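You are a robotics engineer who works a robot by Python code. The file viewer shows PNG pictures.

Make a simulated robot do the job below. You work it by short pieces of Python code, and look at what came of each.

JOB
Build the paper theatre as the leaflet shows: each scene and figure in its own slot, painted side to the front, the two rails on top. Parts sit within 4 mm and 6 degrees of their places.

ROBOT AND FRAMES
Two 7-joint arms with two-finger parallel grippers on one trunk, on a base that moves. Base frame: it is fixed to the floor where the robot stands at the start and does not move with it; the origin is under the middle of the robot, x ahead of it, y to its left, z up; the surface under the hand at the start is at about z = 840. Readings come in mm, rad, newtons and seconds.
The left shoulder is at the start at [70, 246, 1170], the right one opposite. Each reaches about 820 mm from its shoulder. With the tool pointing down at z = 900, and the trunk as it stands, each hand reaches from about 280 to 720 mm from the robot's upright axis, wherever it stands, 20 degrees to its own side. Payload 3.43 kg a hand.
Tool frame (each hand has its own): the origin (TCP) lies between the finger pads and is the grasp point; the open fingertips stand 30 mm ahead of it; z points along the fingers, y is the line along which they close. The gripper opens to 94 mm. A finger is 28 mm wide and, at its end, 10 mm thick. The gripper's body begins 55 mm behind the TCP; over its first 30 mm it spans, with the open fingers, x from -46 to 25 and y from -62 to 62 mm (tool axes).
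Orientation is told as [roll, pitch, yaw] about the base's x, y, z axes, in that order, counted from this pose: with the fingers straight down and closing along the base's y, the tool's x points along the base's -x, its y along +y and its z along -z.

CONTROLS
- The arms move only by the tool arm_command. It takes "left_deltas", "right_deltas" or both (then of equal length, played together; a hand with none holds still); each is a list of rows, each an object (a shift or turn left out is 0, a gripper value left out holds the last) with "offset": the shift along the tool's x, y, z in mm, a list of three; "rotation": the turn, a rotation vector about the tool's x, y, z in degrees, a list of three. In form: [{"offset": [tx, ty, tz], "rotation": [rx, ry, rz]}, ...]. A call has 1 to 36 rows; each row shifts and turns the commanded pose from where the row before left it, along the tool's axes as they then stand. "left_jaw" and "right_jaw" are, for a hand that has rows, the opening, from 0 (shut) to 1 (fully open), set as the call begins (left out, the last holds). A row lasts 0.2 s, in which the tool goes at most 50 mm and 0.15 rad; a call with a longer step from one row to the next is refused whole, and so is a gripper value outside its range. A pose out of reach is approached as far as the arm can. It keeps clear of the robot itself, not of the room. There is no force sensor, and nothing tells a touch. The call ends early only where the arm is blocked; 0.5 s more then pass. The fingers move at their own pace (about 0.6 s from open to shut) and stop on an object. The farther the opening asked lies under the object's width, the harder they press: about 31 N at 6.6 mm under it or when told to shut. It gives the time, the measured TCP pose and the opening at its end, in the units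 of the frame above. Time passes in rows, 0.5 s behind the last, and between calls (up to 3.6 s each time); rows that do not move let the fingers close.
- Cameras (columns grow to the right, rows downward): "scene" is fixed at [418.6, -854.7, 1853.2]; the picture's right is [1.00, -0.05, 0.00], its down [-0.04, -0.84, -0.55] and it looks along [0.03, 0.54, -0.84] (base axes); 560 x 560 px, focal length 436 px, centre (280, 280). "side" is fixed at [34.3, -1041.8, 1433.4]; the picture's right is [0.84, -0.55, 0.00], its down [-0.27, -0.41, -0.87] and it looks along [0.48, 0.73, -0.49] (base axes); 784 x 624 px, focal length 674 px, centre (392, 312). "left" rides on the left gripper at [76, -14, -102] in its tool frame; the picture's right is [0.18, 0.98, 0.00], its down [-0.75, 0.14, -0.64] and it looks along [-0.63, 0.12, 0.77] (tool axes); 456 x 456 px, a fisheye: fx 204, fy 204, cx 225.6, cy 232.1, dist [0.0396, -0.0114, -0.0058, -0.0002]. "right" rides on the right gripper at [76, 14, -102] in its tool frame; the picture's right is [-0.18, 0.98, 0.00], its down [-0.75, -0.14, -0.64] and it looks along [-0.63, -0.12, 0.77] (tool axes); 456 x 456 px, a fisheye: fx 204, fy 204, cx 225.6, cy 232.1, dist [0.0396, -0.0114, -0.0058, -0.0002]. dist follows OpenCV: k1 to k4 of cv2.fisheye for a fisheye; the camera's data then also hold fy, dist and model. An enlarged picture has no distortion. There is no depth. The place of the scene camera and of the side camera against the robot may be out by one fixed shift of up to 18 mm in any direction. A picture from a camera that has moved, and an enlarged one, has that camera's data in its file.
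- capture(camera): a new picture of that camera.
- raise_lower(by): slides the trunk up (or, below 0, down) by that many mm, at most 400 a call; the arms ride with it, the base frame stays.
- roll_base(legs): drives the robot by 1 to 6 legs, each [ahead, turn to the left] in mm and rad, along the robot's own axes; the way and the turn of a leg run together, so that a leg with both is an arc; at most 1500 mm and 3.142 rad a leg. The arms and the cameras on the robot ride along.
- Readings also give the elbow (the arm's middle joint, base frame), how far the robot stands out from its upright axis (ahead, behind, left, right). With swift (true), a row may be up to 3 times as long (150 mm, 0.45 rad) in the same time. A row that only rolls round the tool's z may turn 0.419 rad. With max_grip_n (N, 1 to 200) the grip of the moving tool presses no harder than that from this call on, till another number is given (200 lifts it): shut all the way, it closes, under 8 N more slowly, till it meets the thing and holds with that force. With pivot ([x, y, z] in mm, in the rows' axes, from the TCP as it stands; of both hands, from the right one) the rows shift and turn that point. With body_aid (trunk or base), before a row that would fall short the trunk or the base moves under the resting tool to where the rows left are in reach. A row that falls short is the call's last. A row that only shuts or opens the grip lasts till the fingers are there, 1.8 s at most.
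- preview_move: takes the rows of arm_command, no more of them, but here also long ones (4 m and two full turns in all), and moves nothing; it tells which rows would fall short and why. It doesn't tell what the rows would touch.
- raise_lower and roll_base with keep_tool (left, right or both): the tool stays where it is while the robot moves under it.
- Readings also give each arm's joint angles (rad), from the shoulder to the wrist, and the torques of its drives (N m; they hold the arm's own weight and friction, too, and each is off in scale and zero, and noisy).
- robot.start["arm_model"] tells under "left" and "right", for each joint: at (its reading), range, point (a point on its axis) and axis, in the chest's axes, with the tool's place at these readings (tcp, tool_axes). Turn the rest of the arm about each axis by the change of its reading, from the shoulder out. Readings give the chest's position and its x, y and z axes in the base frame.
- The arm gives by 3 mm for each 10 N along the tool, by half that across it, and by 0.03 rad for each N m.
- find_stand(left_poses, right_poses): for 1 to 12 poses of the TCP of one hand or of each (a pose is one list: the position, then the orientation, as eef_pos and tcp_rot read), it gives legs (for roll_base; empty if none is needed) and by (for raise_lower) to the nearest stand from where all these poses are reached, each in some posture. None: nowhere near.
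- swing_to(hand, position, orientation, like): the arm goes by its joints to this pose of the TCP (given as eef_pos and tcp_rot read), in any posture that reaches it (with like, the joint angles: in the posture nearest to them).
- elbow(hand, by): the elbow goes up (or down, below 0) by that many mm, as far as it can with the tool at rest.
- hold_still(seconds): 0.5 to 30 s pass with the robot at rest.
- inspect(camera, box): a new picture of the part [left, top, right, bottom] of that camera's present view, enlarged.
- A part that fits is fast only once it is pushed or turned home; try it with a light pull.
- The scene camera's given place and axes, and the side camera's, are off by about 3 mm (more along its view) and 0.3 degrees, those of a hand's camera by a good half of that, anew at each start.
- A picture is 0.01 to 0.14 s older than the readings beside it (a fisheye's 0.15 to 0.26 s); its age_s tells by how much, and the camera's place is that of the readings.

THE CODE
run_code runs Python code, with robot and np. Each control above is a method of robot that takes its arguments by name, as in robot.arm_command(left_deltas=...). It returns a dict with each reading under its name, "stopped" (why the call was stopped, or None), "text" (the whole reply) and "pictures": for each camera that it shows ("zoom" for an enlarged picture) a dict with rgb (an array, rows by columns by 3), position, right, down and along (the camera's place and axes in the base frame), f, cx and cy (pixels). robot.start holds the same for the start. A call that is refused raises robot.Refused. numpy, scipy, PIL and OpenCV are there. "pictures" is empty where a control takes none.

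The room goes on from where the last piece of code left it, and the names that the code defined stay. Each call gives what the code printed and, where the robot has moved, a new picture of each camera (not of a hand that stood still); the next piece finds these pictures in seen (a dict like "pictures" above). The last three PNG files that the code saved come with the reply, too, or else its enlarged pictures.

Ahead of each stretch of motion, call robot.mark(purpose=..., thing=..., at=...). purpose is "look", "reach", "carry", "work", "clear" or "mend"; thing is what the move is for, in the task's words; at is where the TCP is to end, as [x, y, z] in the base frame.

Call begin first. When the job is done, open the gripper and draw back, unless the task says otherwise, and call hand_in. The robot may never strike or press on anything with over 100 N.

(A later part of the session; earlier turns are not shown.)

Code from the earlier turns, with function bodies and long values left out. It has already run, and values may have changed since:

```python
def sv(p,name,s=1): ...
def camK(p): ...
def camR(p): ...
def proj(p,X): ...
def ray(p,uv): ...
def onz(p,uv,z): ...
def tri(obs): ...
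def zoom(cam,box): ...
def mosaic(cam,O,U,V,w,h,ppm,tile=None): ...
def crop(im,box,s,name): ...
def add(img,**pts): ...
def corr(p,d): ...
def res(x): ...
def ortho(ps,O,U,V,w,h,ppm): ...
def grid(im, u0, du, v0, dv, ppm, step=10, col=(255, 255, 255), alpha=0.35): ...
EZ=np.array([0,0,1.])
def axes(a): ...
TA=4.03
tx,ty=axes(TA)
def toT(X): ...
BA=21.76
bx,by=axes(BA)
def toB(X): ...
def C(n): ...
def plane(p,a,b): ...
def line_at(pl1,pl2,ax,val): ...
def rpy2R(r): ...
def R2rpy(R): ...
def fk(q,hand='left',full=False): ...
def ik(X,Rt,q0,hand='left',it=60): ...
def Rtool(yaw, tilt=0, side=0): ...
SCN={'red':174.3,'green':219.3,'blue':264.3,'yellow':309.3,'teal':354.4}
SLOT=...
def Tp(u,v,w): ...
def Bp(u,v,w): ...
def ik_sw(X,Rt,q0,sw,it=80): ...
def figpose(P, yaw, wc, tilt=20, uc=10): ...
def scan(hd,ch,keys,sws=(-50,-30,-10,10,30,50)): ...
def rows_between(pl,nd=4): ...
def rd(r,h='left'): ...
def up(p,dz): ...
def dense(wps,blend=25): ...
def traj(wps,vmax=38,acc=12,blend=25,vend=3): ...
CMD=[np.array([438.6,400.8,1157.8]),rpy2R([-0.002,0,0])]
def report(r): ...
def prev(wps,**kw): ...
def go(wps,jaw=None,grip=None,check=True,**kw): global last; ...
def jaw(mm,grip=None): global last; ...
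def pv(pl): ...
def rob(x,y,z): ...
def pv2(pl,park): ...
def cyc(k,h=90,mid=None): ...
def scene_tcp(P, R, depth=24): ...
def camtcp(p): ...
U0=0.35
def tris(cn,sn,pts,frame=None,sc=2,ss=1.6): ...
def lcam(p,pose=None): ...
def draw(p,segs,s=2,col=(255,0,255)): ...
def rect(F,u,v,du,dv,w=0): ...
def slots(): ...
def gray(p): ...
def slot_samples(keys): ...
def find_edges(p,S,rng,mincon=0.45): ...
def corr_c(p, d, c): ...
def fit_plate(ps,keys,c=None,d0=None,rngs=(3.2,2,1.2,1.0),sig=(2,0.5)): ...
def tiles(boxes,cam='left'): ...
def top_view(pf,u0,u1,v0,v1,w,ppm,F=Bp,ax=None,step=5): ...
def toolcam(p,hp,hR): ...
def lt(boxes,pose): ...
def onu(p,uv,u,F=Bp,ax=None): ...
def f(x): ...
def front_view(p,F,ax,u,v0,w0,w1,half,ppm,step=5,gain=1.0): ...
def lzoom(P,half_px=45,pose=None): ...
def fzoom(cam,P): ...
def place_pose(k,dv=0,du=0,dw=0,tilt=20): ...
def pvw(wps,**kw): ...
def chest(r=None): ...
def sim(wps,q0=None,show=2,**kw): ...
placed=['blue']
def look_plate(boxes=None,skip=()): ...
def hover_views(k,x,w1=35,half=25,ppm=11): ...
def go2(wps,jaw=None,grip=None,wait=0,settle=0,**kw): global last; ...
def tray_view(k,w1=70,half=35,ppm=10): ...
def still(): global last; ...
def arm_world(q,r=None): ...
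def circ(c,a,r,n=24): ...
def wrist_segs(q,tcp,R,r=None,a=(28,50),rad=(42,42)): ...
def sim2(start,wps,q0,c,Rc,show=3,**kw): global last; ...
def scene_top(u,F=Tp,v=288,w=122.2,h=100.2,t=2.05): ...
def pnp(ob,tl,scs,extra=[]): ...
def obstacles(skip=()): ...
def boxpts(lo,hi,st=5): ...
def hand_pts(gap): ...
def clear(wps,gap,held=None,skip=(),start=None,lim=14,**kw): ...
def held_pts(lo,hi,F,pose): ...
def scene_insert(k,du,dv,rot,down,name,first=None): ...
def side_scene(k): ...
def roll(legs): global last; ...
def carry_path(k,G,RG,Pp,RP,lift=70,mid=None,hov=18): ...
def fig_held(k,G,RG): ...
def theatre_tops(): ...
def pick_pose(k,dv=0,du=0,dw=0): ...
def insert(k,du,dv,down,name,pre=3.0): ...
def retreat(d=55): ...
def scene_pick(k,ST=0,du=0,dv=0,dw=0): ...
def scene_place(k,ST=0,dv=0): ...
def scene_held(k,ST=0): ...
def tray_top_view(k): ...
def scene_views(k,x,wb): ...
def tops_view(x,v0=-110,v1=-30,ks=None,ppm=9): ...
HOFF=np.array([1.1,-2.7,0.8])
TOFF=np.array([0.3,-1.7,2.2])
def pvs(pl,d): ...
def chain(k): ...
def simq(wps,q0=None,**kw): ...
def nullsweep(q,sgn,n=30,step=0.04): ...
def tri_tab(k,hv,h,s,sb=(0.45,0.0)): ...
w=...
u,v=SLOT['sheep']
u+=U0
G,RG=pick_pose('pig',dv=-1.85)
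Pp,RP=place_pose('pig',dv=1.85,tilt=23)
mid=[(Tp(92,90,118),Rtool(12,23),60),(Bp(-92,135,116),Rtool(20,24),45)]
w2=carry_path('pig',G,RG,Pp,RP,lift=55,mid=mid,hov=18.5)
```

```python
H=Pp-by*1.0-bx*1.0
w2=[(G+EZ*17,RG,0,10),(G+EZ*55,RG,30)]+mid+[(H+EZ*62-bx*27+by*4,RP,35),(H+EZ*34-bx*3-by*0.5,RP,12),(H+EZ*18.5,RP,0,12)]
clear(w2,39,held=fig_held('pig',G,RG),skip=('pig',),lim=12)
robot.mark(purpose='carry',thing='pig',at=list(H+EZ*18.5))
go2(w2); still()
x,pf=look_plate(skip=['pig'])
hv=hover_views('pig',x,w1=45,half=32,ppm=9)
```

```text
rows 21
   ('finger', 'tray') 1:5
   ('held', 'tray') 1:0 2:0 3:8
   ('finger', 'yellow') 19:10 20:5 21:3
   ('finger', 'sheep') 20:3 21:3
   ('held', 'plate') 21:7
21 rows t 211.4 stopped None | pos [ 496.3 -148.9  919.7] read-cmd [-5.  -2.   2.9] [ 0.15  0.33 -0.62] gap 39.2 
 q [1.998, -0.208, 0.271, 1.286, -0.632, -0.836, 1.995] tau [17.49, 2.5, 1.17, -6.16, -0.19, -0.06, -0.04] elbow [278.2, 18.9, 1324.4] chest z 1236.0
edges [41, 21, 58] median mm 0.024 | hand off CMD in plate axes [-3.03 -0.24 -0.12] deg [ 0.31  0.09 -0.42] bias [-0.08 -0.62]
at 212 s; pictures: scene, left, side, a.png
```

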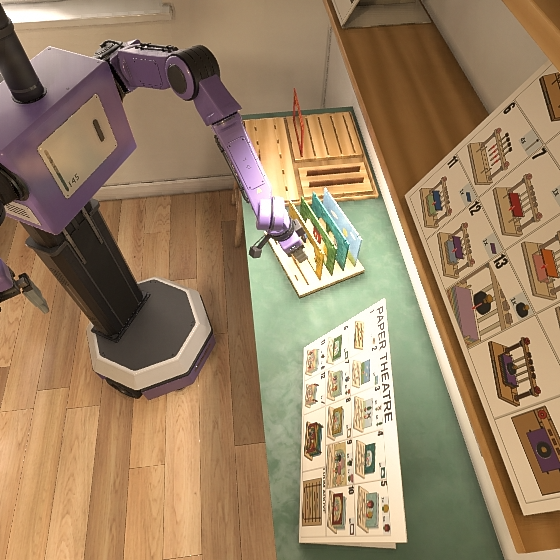

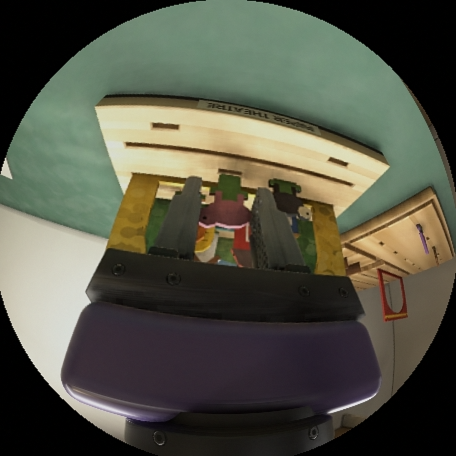

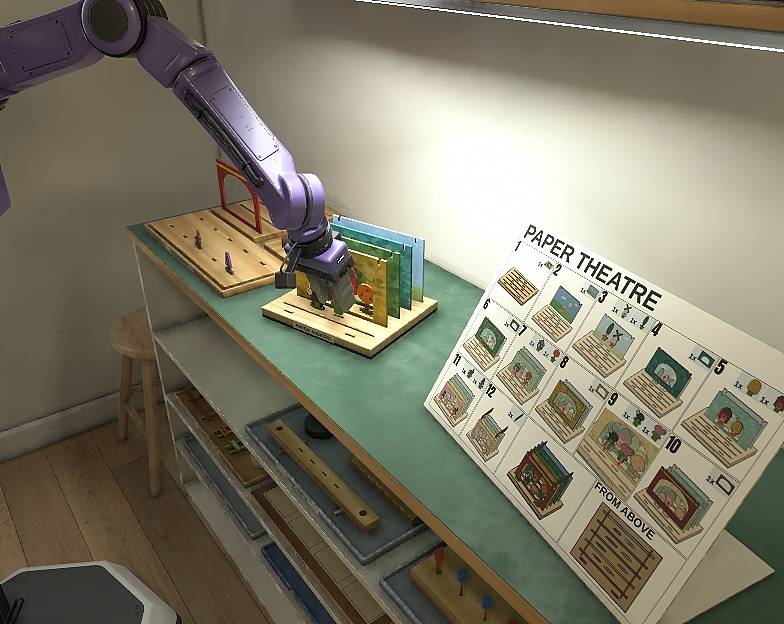

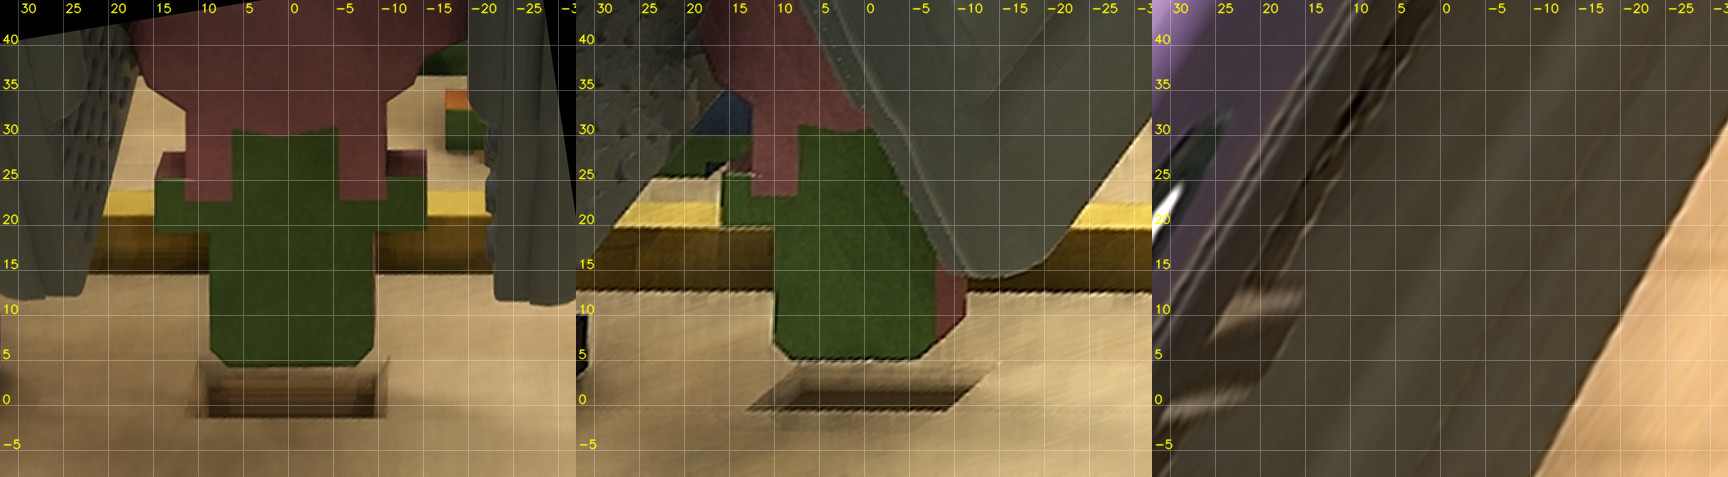

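```python
tri_tab('pig',hv,(-0.35,4.3),(1.1,5.1),sb=(0.45,0.4))
tri_tab('pig',hv,(8.8,19.2),(10.1,19.8),sb=(0.45,0.4))
p=corr_c(lzoom(Bp(-48,16,22),45),x,CMD[0])
sv(front_view(p,Bp,(bx,by),-47.65,16,-5,55,30,12),'a.png')
```

```text
front face off [-1.43 -0.55  5.71] resid 0.05
front face off [-1.31  8.52 20.32] resid 0.03
at 212 s; pictures: a.png
```

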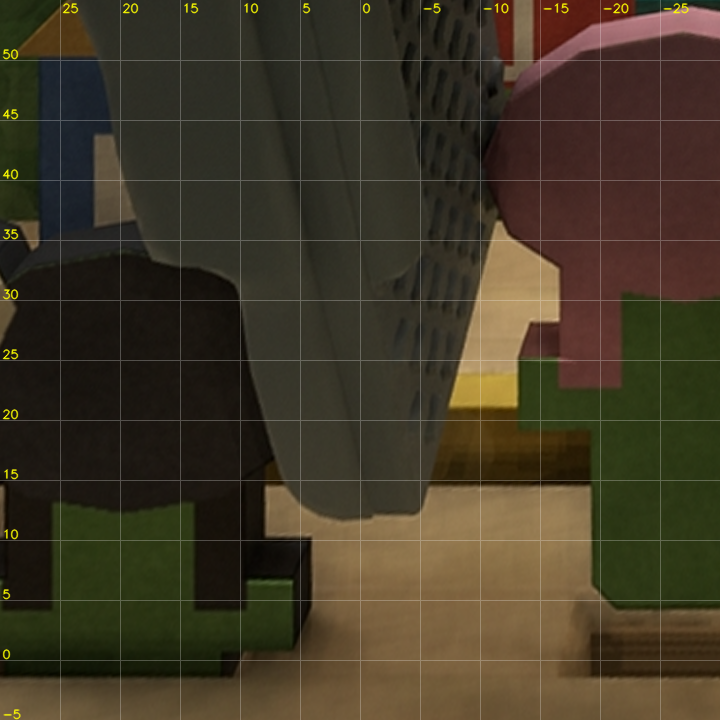

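```python
insert('pig',1.35,0.3,18.9,'pig')
placed.append('pig')
```

```text
5 rows t 213.2 stopped None | pos [ 496.5 -147.   899.9] read-cmd [-5.9 -0.9  2. ] [ 0.27  0.32 -0.52] gap 39.2 
 q [1.946, -0.209, 0.264, 1.251, -0.663, -0.827, 2.011] tau [17.31, 2.14, 1.32, -5.43, 0.0, 0.0, -0.04] elbow [281.7, 14.8, 1310.1] chest z 1235.1
at 213 s; pictures: scene, left, side, a.png
```

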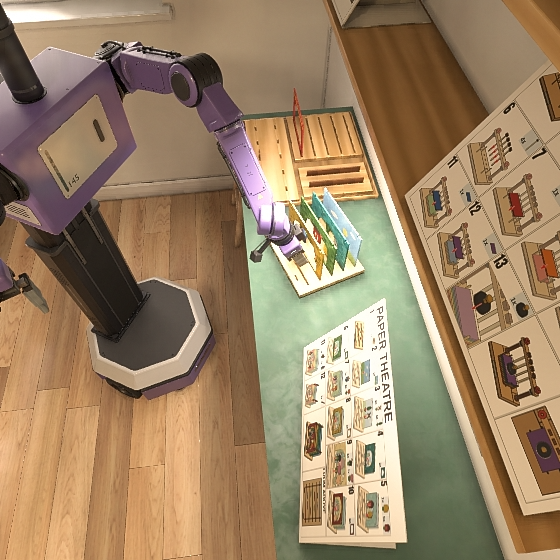

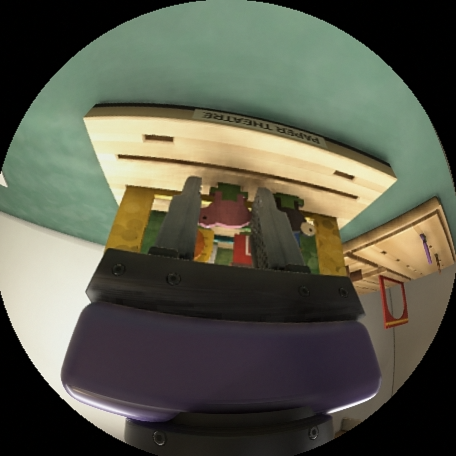

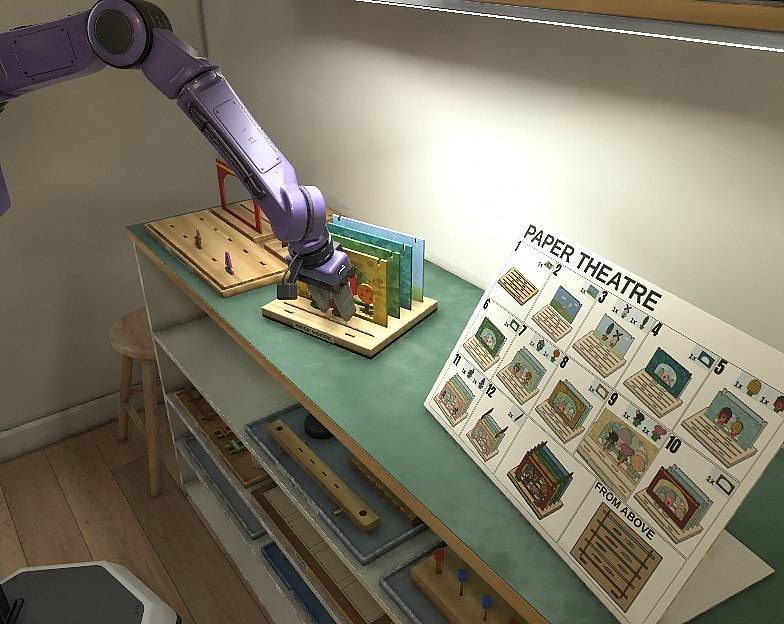

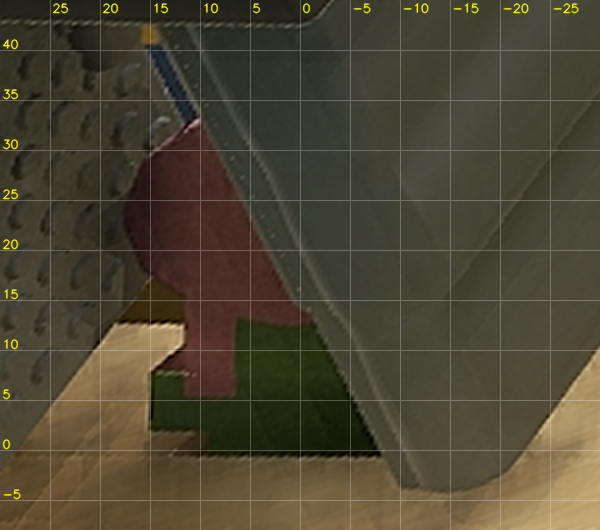

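```python
def scene_pick2(k,sg,du=0,dv=0,dw=0):
    R=Rtool(TA+90*sg,0); return scene_tcp(Tp(SCN[k]+du-TOFF[0],288+dv-TOFF[1],122.2+dw-TOFF[2]),R),R
def scene_place2(k,sg,dv=0):
    R=Rtool(BA+90*sg,0); return scene_tcp(Bp(SLOT[k][0]+U0-HOFF[0],-dv-HOFF[1],122.2-HOFF[2]),R),R
for sg in (1,-1):
    Gr,Rr=scene_pick2('red',sg); Pr,RPr=scene_place2('red',sg)
    X=CMD[0];R=CMD[1]
    w=[(X-R[:,2]*24,R,4,9),(X-R[:,2]*55+EZ*4,R,20,22),(Bp(-92,90,150),Rtool(20+sg*15,17),50),(Tp(130,130,190),Rtool(TA+sg*60,5),70),(Gr+EZ*46,Rr)]
    w2=[(Gr,Rr),(Gr+EZ*60,Rr),(Tp(150,120,200),Rtool(TA+sg*90),50),(Tp(60,40,208),Rtool(TA+4+sg*90),50),(Bp(-90,150,205),Rtool(BA-3+sg*90),45),(Pr+EZ*70-bx*12,RPr,30),(Pr,RPr,0,16)]
    print(sg,pvw(w),pvw(w+w2)); print(simq(w+w2)[::3].round(2))
```

```text
Traceback (most recent call last):
  File "code121", line 10, in <module>
    print(sg,pvw(w),pvw(w+w2)); print(simq(w+w2)[::3].round(2))
                    ~~~^^^^^^
  File "code42", line 3, in pvw
    pl=traj([tuple(CMD)]+list(wps),**kw); return len(pl)-1,robot.preview_move(left_deltas=rows_between(pl))['text'][:150]
                                                           ~~~~~~~~~~~~~~~~~~^^^^^^^^^^^^^^^^^^^^^^^^^^^^^^
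Refused: the rows must be a list of 1 to 36 entries
at 213 s; pictures: scene, side
```

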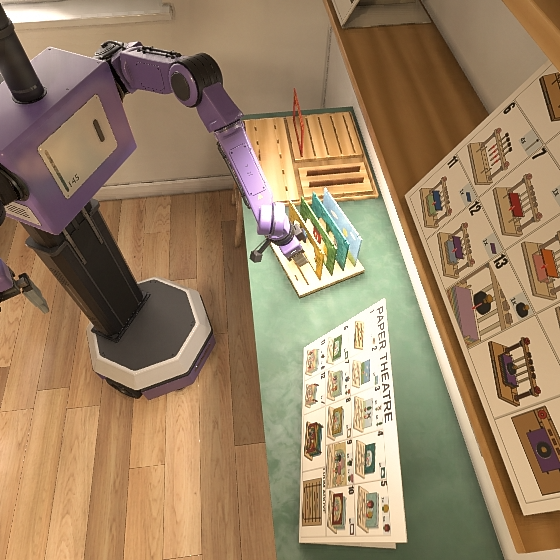

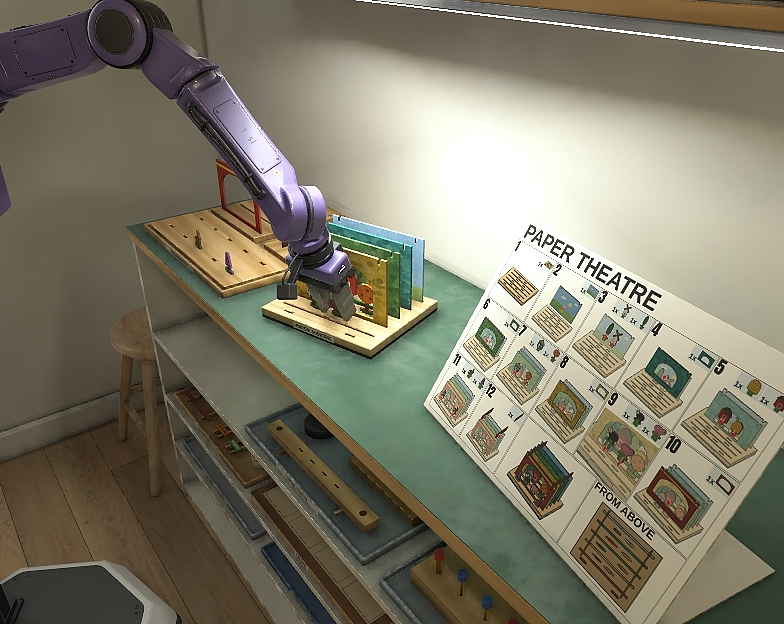

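```python
for sg in (1,-1):
    Gr,Rr=scene_pick2('red',sg); Pr,RPr=scene_place2('red',sg)
    X=CMD[0];R=CMD[1]
    w=[(X-R[:,2]*24,R,4,9),(X-R[:,2]*55+EZ*4,R,20,22),(Bp(-92,90,150),Rtool(20+sg*15,17),50),(Tp(130,130,190),Rtool(TA+sg*60,5),70),(Gr+EZ*46,Rr)]
    w2=[(Gr,Rr),(Gr+EZ*60,Rr),(Tp(150,120,200),Rtool(TA+sg*90),50),(Tp(60,40,208),Rtool(TA+4+sg*90),50),(Bp(-90,150,205),Rtool(BA-3+sg*90),45),(Pr+EZ*70-bx*12,RPr,30),(Pr,RPr,0,16)]
    print(sg,pvw(w),pv([a[:2] for a in w+w2])[:200]); print(simq(w+w2)[::3].round(2))
```

```text
1 (22, 'every row is in reach') every row is in reach
[[ 1.95 -0.2   0.26  1.25 -0.66 -0.83  2.01]
 [ 2.05 -0.21  0.3   1.33 -0.63 -0.86  2.03]
 [ 2.29 -0.12  0.32  1.62 -0.57 -0.84  2.1 ]
 [ 2.5   0.1   0.22  1.89 -0.54 -0.8   2.1 ]
 [ 2.62  0.36  0.    1.94 -0.53 -0.84  1.99]
 [ 2.73  0.59 -0.21  1.82 -0.45 -0.97  1.89]
 [ 2.76  0.75 -0.4   1.61 -0.34 -1.05  1.9 ]
 [ 2.7   0.86 -0.44  1.45 -0.28 -1.08  1.91]
 [ 2.7   0.86 -0.44  1.45 -0.28 -1.09  1.91]
 [ 2.75  0.75 -0.42  1.54 -0.25 -1.11  2.  ]
 [ 2.69  0.57 -0.26  1.7  -0.2  -1.03  2.19]
 [ 2.77  0.36 -0.16  1.97 -0.15 -0.9   2.4 ]
 [ 2.71  0.13  0.06  1.99  0.01 -0.85  2.69]
 [ 2.49 -0.03  0.18  1.64  0.15 -1.    2.9 ]
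 [ 2.28 -0.11  0.2   1.31  0.21 -1.13  2.99]
 [ 2.16 -0.12  0.18  1.26  0.18 -1.06  2.96]]
-1 (23, 'every row is in reach') every row is in reach
[[ 1.95 -0.2   0.26  1.25 -0.66 -0.83  2.01]
 [ 2.05 -0.21  0.3   1.33 -0.63 -0.86  2.03]
 [ 2.3  -0.07  0.34  1.68 -0.73 -0.74  1.9 ]
 [ 2.5   0.27  0.3   1.99 -0.9  -0.68  1.52]
 [ 2.64  0.74  0.17  2.02 -0.94 -0.89  0.87]
 [ 2.85  1.08  0.01  1.89 -0.85 -1.23  0.23]
 [ 2.97  1.19 -0.22  1.69 -0.78 -1.4  -0.34]
 [ 2.97  1.17 -0.29  1.48 -0.7  -1.39 -0.86]
 [ 2.91  1.22 -0.26  1.44 -0.75 -1.35 -0.89]
 [ 2.97  1.12 -0.29  1.49 -0.65 -1.4  -0.85]
 [ 2.81  0.99 -0.09  1.65 -0.63 -1.33 -0.65]
 [ 2.78  0.82  0.02  1.88 -0.61 -1.21 -0.39]
 [ 2.7   0.6   0.2   2.02 -0.54 -1.07 -0.08]
 [ 2.49  0.34  0.41  1.8  -0.37 -1.07  0.11]
 [ 2.24  0.16  0.51  1.37 -0.24 -1.22  0.14]
 [ 2.11  0.12  0.5   1.27 -0.26 -1.18  0.11]]
at 213 s; pictures: scene, side
```

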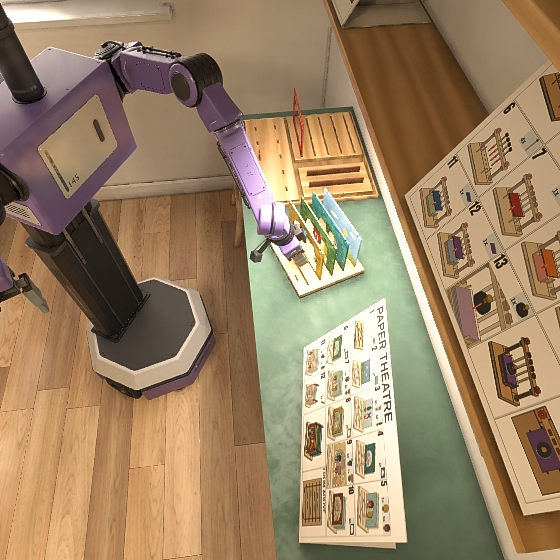

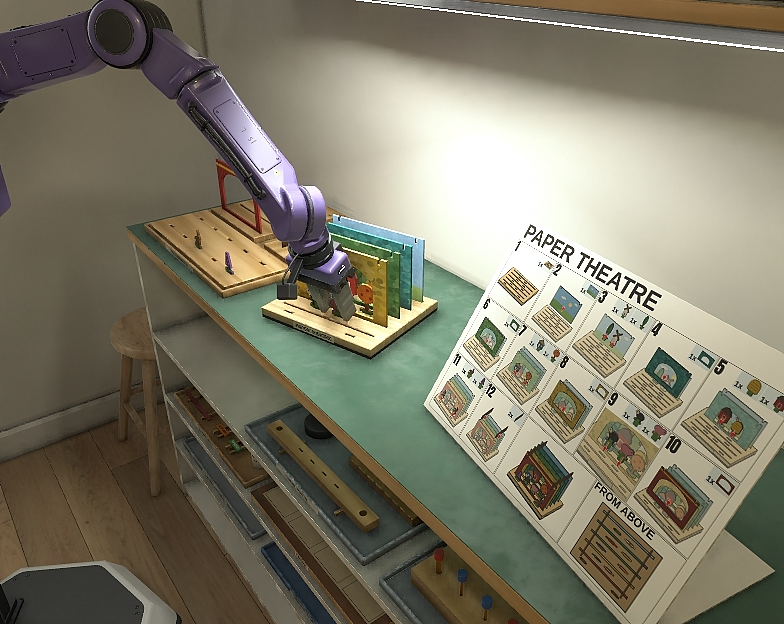

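```python
sg=-1; Gr,Rr=scene_pick2('red',sg); Pr,RPr=scene_place2('red',sg)
w=[(X-R[:,2]*26-by*0.3,R,4,9),(X-R[:,2]*55+EZ*4,R,20,22),(Bp(-95,90,150),Rtool(5,17),50),(Tp(125,130,190),Rtool(TA-60,5),70),(Gr+EZ*46,Rr)]
clear(w,43,skip=('pig','sheep'),lim=16)
robot.mark(purpose='reach',thing='red scene',at=list(Gr+EZ*46))
go2(w,jaw=43.3,wait=3); still()
u=SCN['red']; hi=[lzoom(Tp(u,v,122),38) for v in (381,350,320)]
sv(top_view(hi,u-10,u+10,290,400,122.2,12,F=Tp,ax=(tx,ty)),'a.png')
sv(front_view(fzoom('side',Bp(-48,10,20)),Bp,(bx,by),-47.65,10,-8,45,55,9),'b.png')
```

```text
rows 23
   ('finger', 'yellow') 1:3 2:6 3:9 4:13
   ('finger', 'plate') 1:7 2:15
   ('body', 'yellow') 1:10 2:13
26 rows t 219.1 stopped None | pos [ 537.6  374.6 1033.4] read-cmd [-3.7 -2.7  3. ] [ 0.04  0.29 -0.37] gap 43.4 
 q [2.859, 0.977, -0.389, 1.468, -0.476, -1.236, -1.054] tau [8.38, -13.74, 5.71, -5.92, 0.22, 0.09, -0.12] elbow [240.7, 386.4, 1372.2] chest z 1235.4
at 220 s; pictures: scene, left, side, a.png, b.png
```

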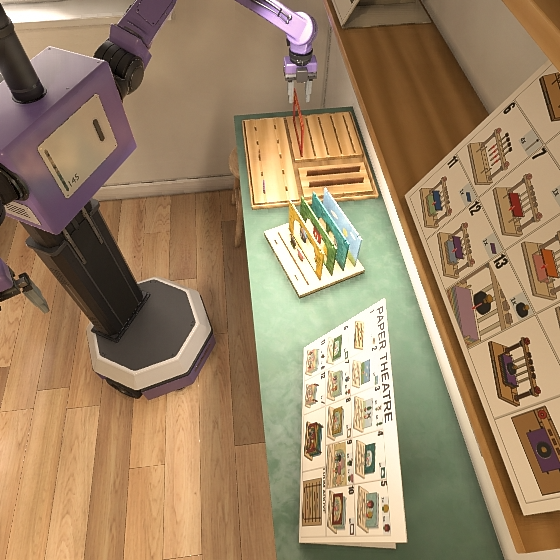

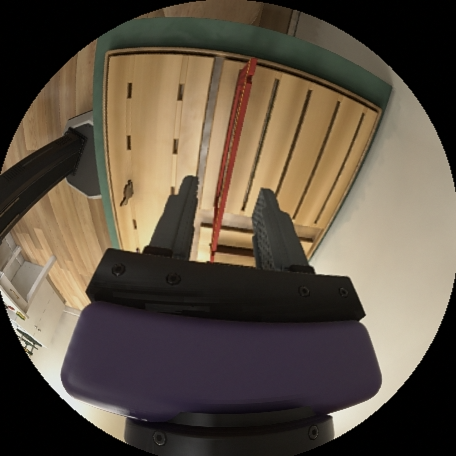

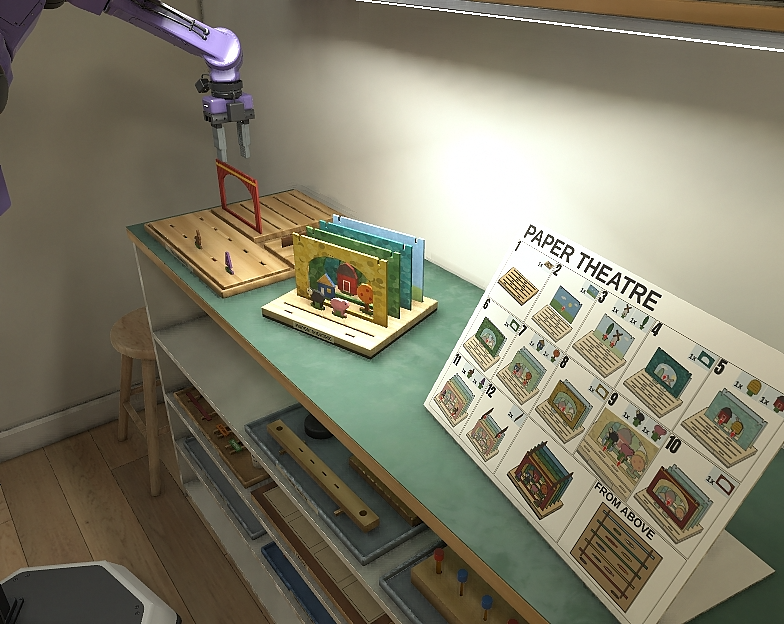

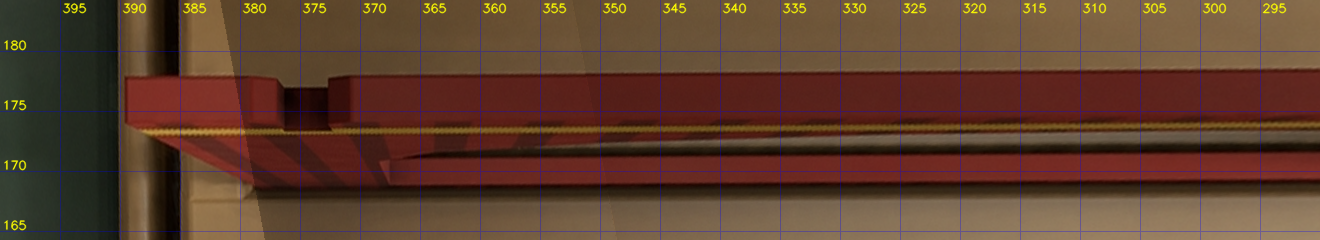

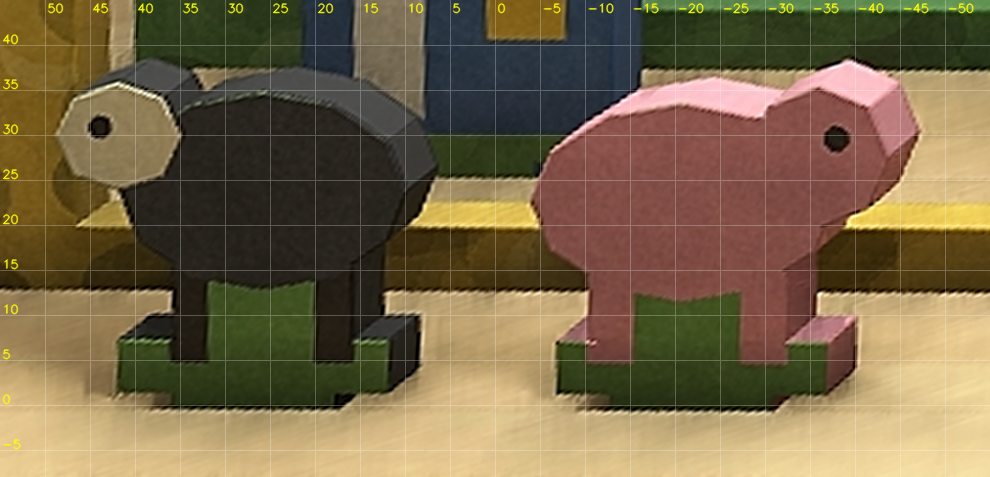

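```python
Gr,Rr=scene_pick2('red',-1,du=0.5,dv=1.2); Rr=Rtool(TA-90+0.3)
robot.mark(purpose='reach',thing='red scene',at=list(Gr))
go2([(Gr+EZ*25,Rr,10,18),(Gr,Rr,0,14)],jaw=24); jaw(0,grip=30)
HOFF[:]=[-2.5,-0.8,-0.3]
Pr,RPr=scene_place2('red',-1); RPr=Rtool(BA-90+0.4)
heldr=held_pts((SCN['red']-2,187.8,-14),(SCN['red']+2,388.2,122.2),Tp,(scene_tcp(Tp(SCN['red'],288,122.2),Rtool(TA-90)),Rtool(TA-90)))
w2=[(Gr+EZ*18,Rr,0,10),(Gr+EZ*66,Rr,30),(Tp(75,110,208),Rtool(TA-88),60),(Bp(-88,160,200),Rtool(BA-94),50),(Pr+EZ*58-bx*12,RPr,26),(Pr+EZ*20,RPr,0,16)]
print(pvw(w2)); clear(w2,4,held=heldr,skip=('red',),lim=26); print(simq(w2)[::3].round(2))
```

```text
4 rows t 221.0 stopped None | pos [538.3 375.9 987. ] read-cmd [-3.4 -2.7  2.6] [ 0.17  0.07 -0.33] gap 24.4 
 q [2.71, 0.991, -0.363, 1.45, -0.485, -1.091, -1.117] tau [8.79, -12.16, 5.4, -5.67, 0.2, 0.0, -0.13] elbow [255.1, 379.5, 1357.0] chest z 1235.1
t 221.6 stopped None | pos [538.4 376.  986.7] read-cmd [-3.3 -2.6  2.3] [ 0.16  0.18 -0.33] gap 3.2 
 q [2.707, 0.991, -0.361, 1.449, -0.483, -1.093, -1.117] tau [9.84, -12.95, 5.25, -5.54, 0.14, 0.01, -0.03] elbow [258.4, 381.7, 1359.6] chest z 1235.1
(23, 'every row is in reach')
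rows 23
   ('held', 'tray') 1:0 2:0 3:7 4:24
   ('held', 'purple') 12:26 13:18 14:17 15:20
   ('held', 'sheep') 20:24 21:19 22:14 23:11
   ('held', 'pig') 20:23 21:18 22:13 23:11
   ('held', 'plate') 22:15 23:6
   ('finger', 'yellow') 22:23 23:19
[[ 2.72  0.99 -0.36  1.44 -0.47 -1.11 -1.12]
 [ 2.83  0.93 -0.41  1.46 -0.41 -1.2  -1.1 ]
 [ 2.92  0.78 -0.42  1.72 -0.41 -1.12 -0.95]
 [ 2.91  0.59 -0.28  1.98 -0.39 -0.99 -0.73]
 [ 2.79  0.38 -0.04  2.05 -0.28 -0.89 -0.46]
 [ 2.62  0.17  0.19  1.91 -0.11 -0.89 -0.21]
 [ 2.35  0.01  0.29  1.47  0.02 -1.08 -0.08]
 [ 2.19 -0.03  0.29  1.28  0.03 -1.11 -0.07]]
at 222 s; pictures: scene, left, side
```

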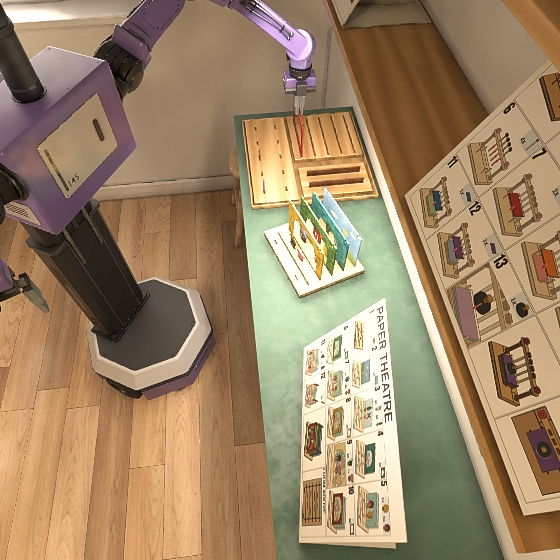

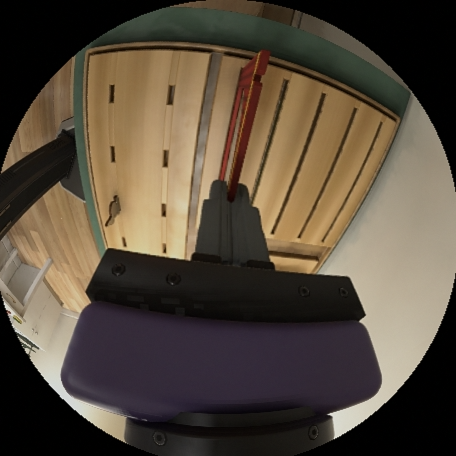

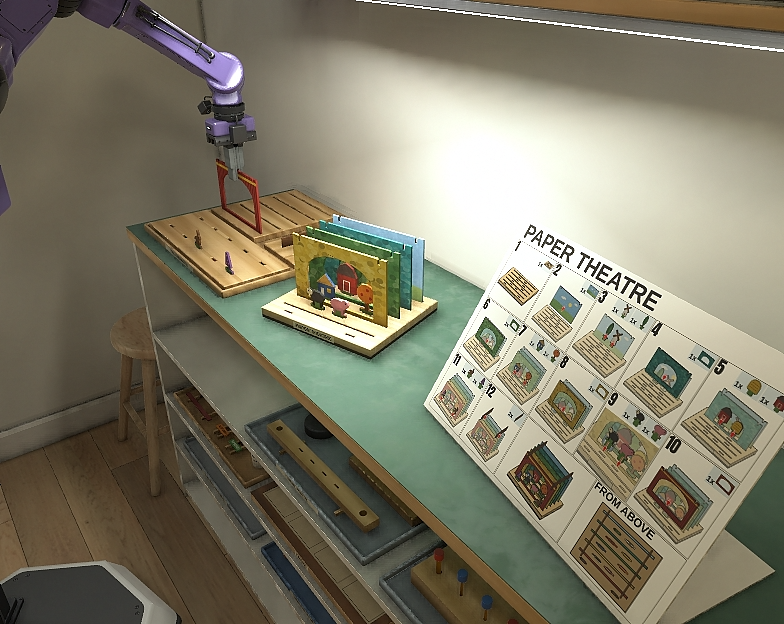

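```python
w2=[(Gr+EZ*18,Rr,0,10),(Gr+EZ*68,Rr,30),(Tp(78,110,214),Rtool(TA-88),60),(Bp(-88,160,207),Rtool(BA-94),50),(Pr+EZ*58-bx*12,RPr,26),(Pr+EZ*20,RPr,0,16)]
robot.mark(purpose='carry',thing='red scene',at=list(Pr+EZ*20))
go2(w2); still()
x,pf=look_plate(skip=['red'])
def scene_views2(k,x,wb):
    u=SLOT[k][0]+U0
    hi=[corr_c(lzoom(Bp(u,v,0),38),x,CMD[0]) for v in (95,50,0,-40)]
    sv(top_view(hi,u-10,u+10,-30,110,wb,12),'a.png'); side_scene(k); return hi
hi=scene_views2('red',x,6)
```

```text
24 rows t 226.9 stopped None | pos [ 486.2 -135.6 1011.6] read-cmd [-6.2 -1.2  3.9] [ 0.33 -0.05 -0.57] gap 3.2 
 q [2.206, -0.133, 0.175, 1.288, 0.208, -1.075, -0.182] tau [17.28, 3.54, 0.76, -7.0, 0.05, 0.0, -0.11] elbow [271.7, 46.6, 1382.1] chest z 1234.0
edges [24, 24] median mm 0.031 | hand off CMD in plate axes [-3.36 -6.51  1.36] deg [ 2.15  0.22 -0.27] bias [-0.14 -0.91]
at 227 s; pictures: scene, left, side, a.png, b.png
```

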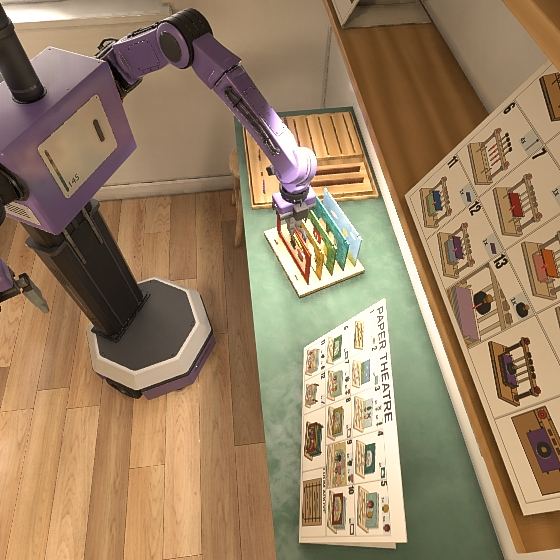

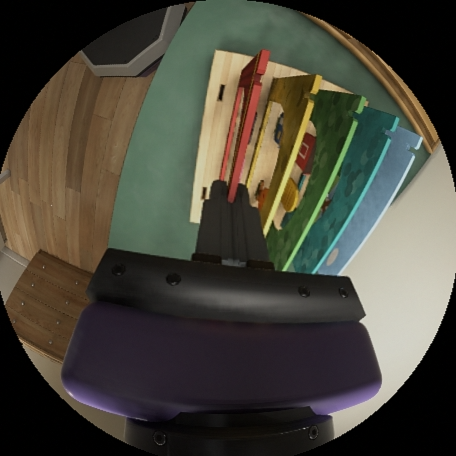

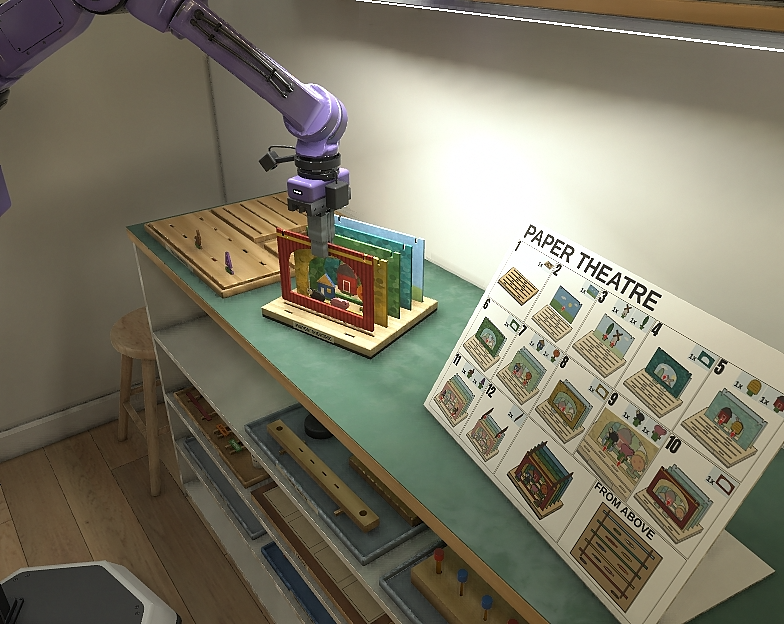

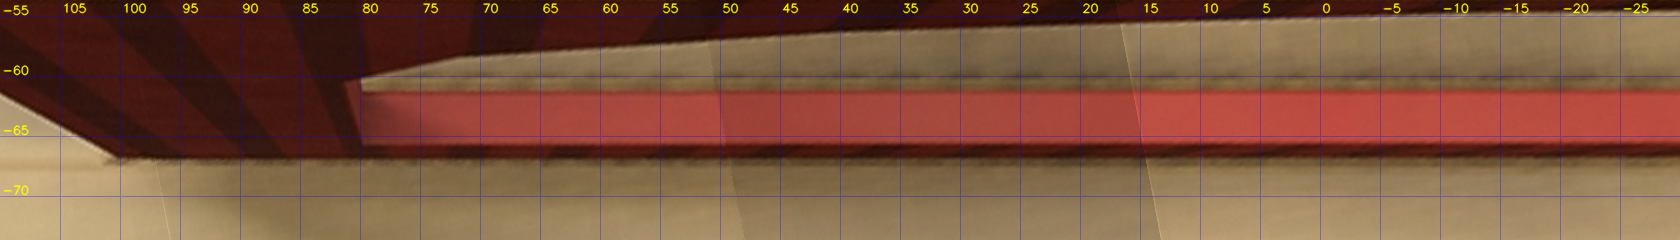

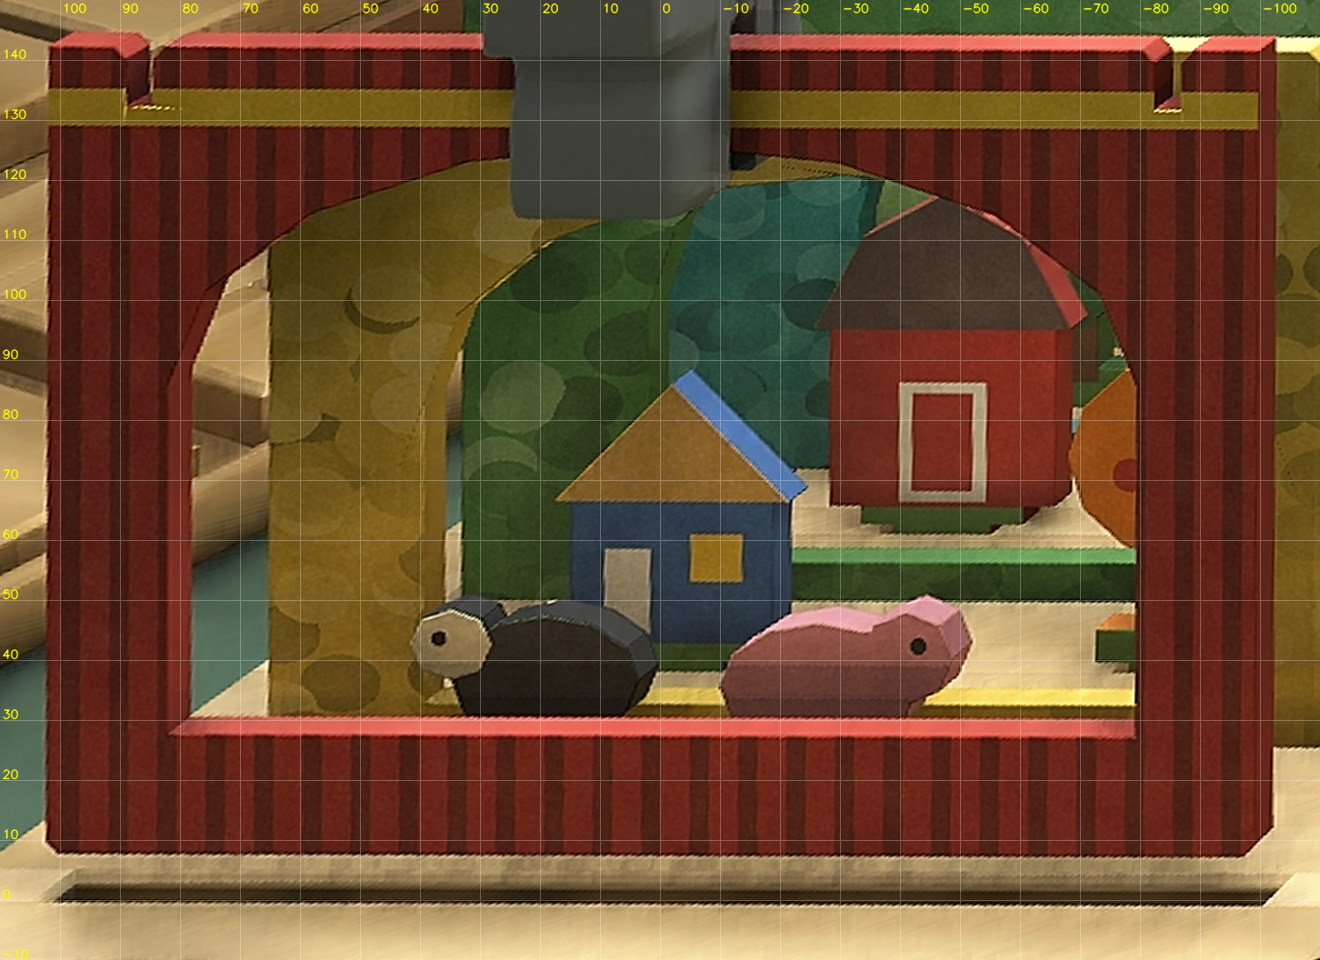

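```python
scene_insert('red',1.15,-0.1,(-0.15,0,0),21.2,'red scene',first=14)
```

```text
6 rows t 228.9 stopped None | pos [ 486.7 -136.   996.7] read-cmd [-6.7 -2.2  3. ] [ 0.52  0.02 -0.57] gap 3.2 
 q [2.175, -0.136, 0.168, 1.276, 0.199, -1.051, -0.192] tau [17.07, 2.8, 0.57, -7.34, 0.1, 0.06, -0.11] elbow [276.4, 47.7, 1369.8] chest z 1234.0
at 229 s; pictures: scene, left, side, b.png
```

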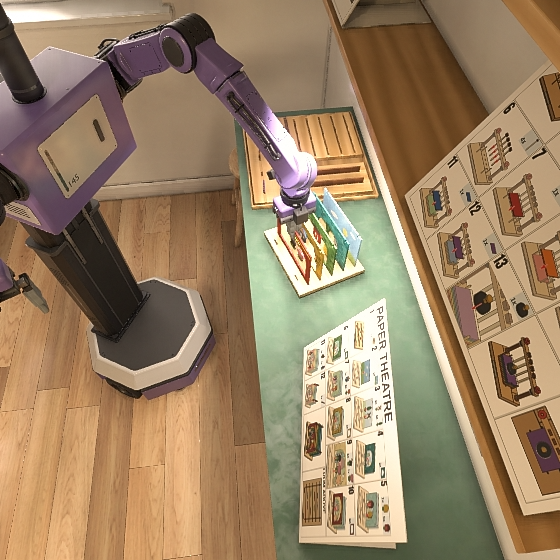

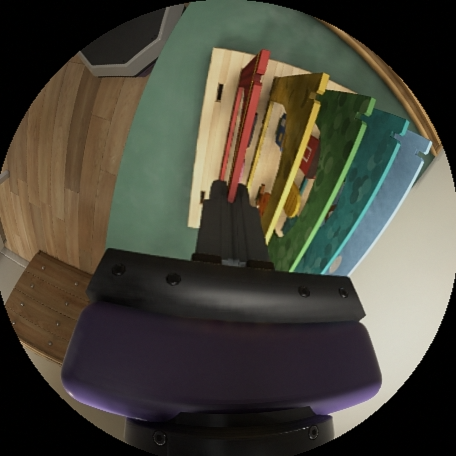

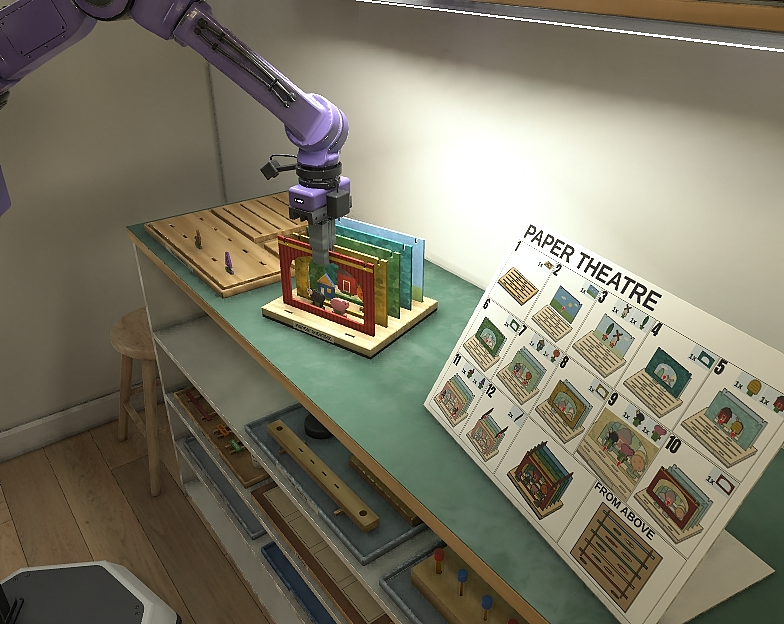

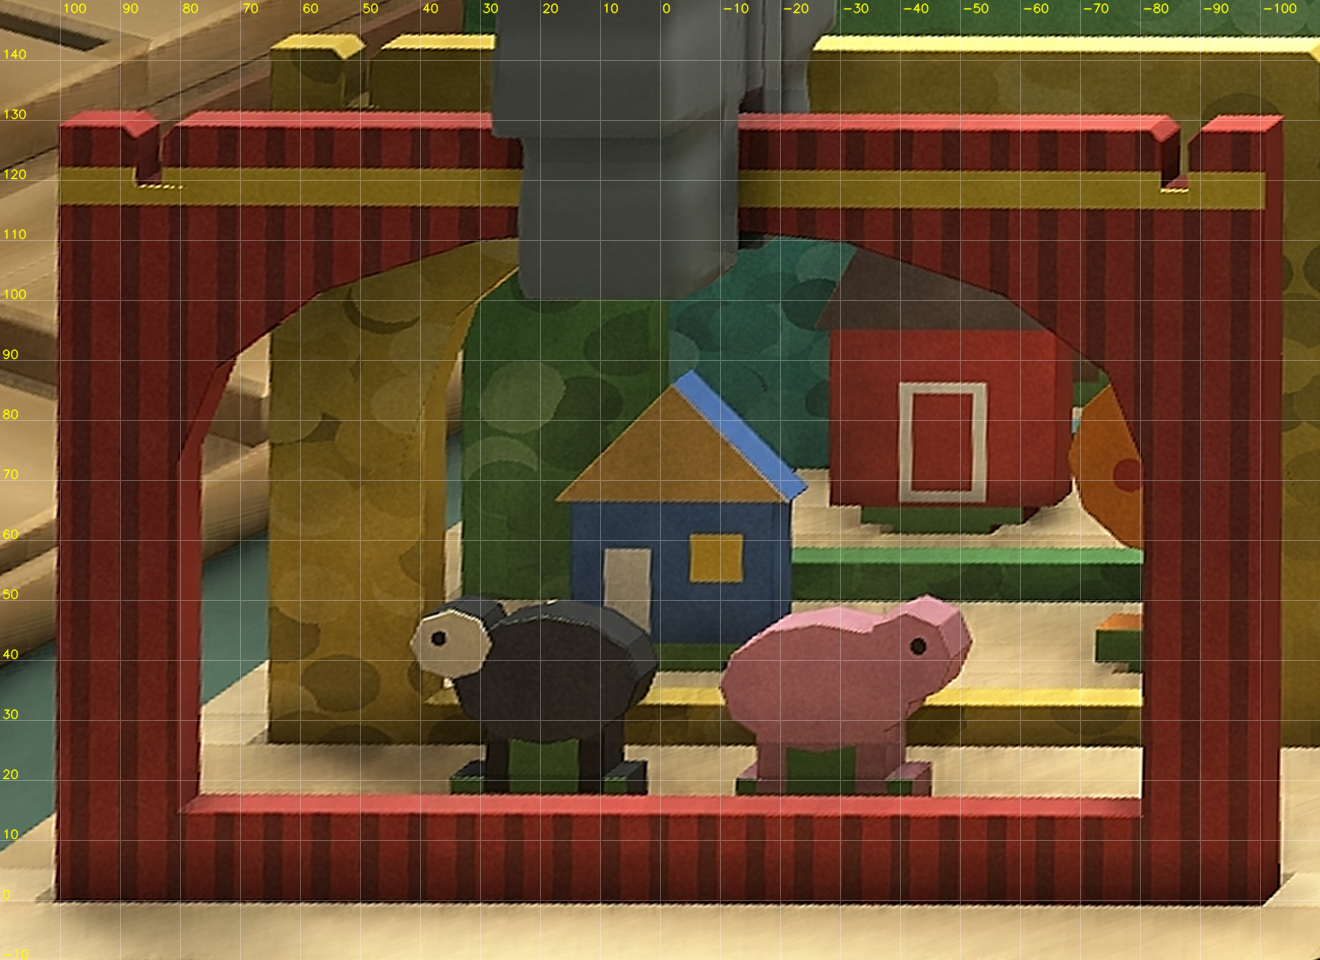

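```python
X=CMD[0].copy();R=CMD[1].copy()
robot.mark(purpose='carry',thing='red scene',at=list(X-EZ*7.3))
go2([(X-EZ*7.3,R,0,4)])
robot.mark(purpose='clear',thing='red scene',at=list(X-EZ*7.3))
jaw(10); still(); placed.append('red')
def mkx(off,deg): return np.r_[bx*off[0]+by*off[1]+EZ*off[2],np.radians(bx*deg[0]+by*deg[1]+EZ*deg[2]),0,-0.6]
x0=mkx((-3.3,-1,0.3),(0.4,0.1,-0.35))
sv(tops_view(x0,v0=30,v1=110,ppm=7),'a.png'); side_scene('red')
```

```text
2 rows t 229.6 stopped None | pos [ 486.8 -135.4  989.5] read-cmd [-6.6 -1.6  3.1] [ 0.53  0.15 -0.51] gap 3.2 
 q [2.161, -0.138, 0.164, 1.278, 0.192, -1.033, -0.197] tau [16.85, 3.08, 0.89, -7.31, 0.23, -0.05, -0.04] elbow [273.8, 43.0, 1368.2] chest z 1234.0
t 230.1 stopped None | pos [ 486.9 -135.2  989.2] read-cmd [-6.5 -1.4  2.8] [-0.12  0.08 -0.51] gap 10.3 
 q [2.162, -0.131, 0.168, 1.283, 0.192, -1.023, -0.204] tau [17.6, 3.47, 1.0, -7.01, 0.18, 0.03, -0.12] elbow [278.3, 46.3, 1371.5] chest z 1234.0
Traceback (most recent call last):
  File "code127", line 8, in <module>
    sv(tops_view(x0,v0=30,v1=110,ppm=7),'a.png'); side_scene('red')
       ~~~~~~~~~^^^^^^^^^^^^^^^^^^^^^^^
  File "code77", line 11, in tops_view
    hi=[corr_c(lzoom(Bp(u,v,121),40),x,CMD[0]) for u in us for v in (v0+20,v1-15)]
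               ~~~~~^^^^^^^^^^^^^^^^
  File "code39", line 28, in lzoom
    return lcam(zoom('left',[max(q[0]-half_px,0),max(q[1]-half_px,0),q[0]+half_px,q[1]+half_px]),pose)
                ~~~~^^^^^^^^^^^^^^^^^^^^^^^^^^^^^^^^^^^^^^^^^^^^^^^^^^^^^^^^^^^^^^^^^^^^^^^^^^^^
  File "code2", line 33, in zoom
    def zoom(cam,box): return robot.inspect(camera=cam,box=[float(b) for b in box])['pictures']['zoom']
                              ~~~~~~~~~~~~~^^^^^^^^^^^^^^^^^^^^^^^^^^^^^^^^^^^^^^^^
Refused: 475.1064022441387 is not a number from 0 to 456
at 231 s; pictures: scene, left, side, 726_zoom.png
```

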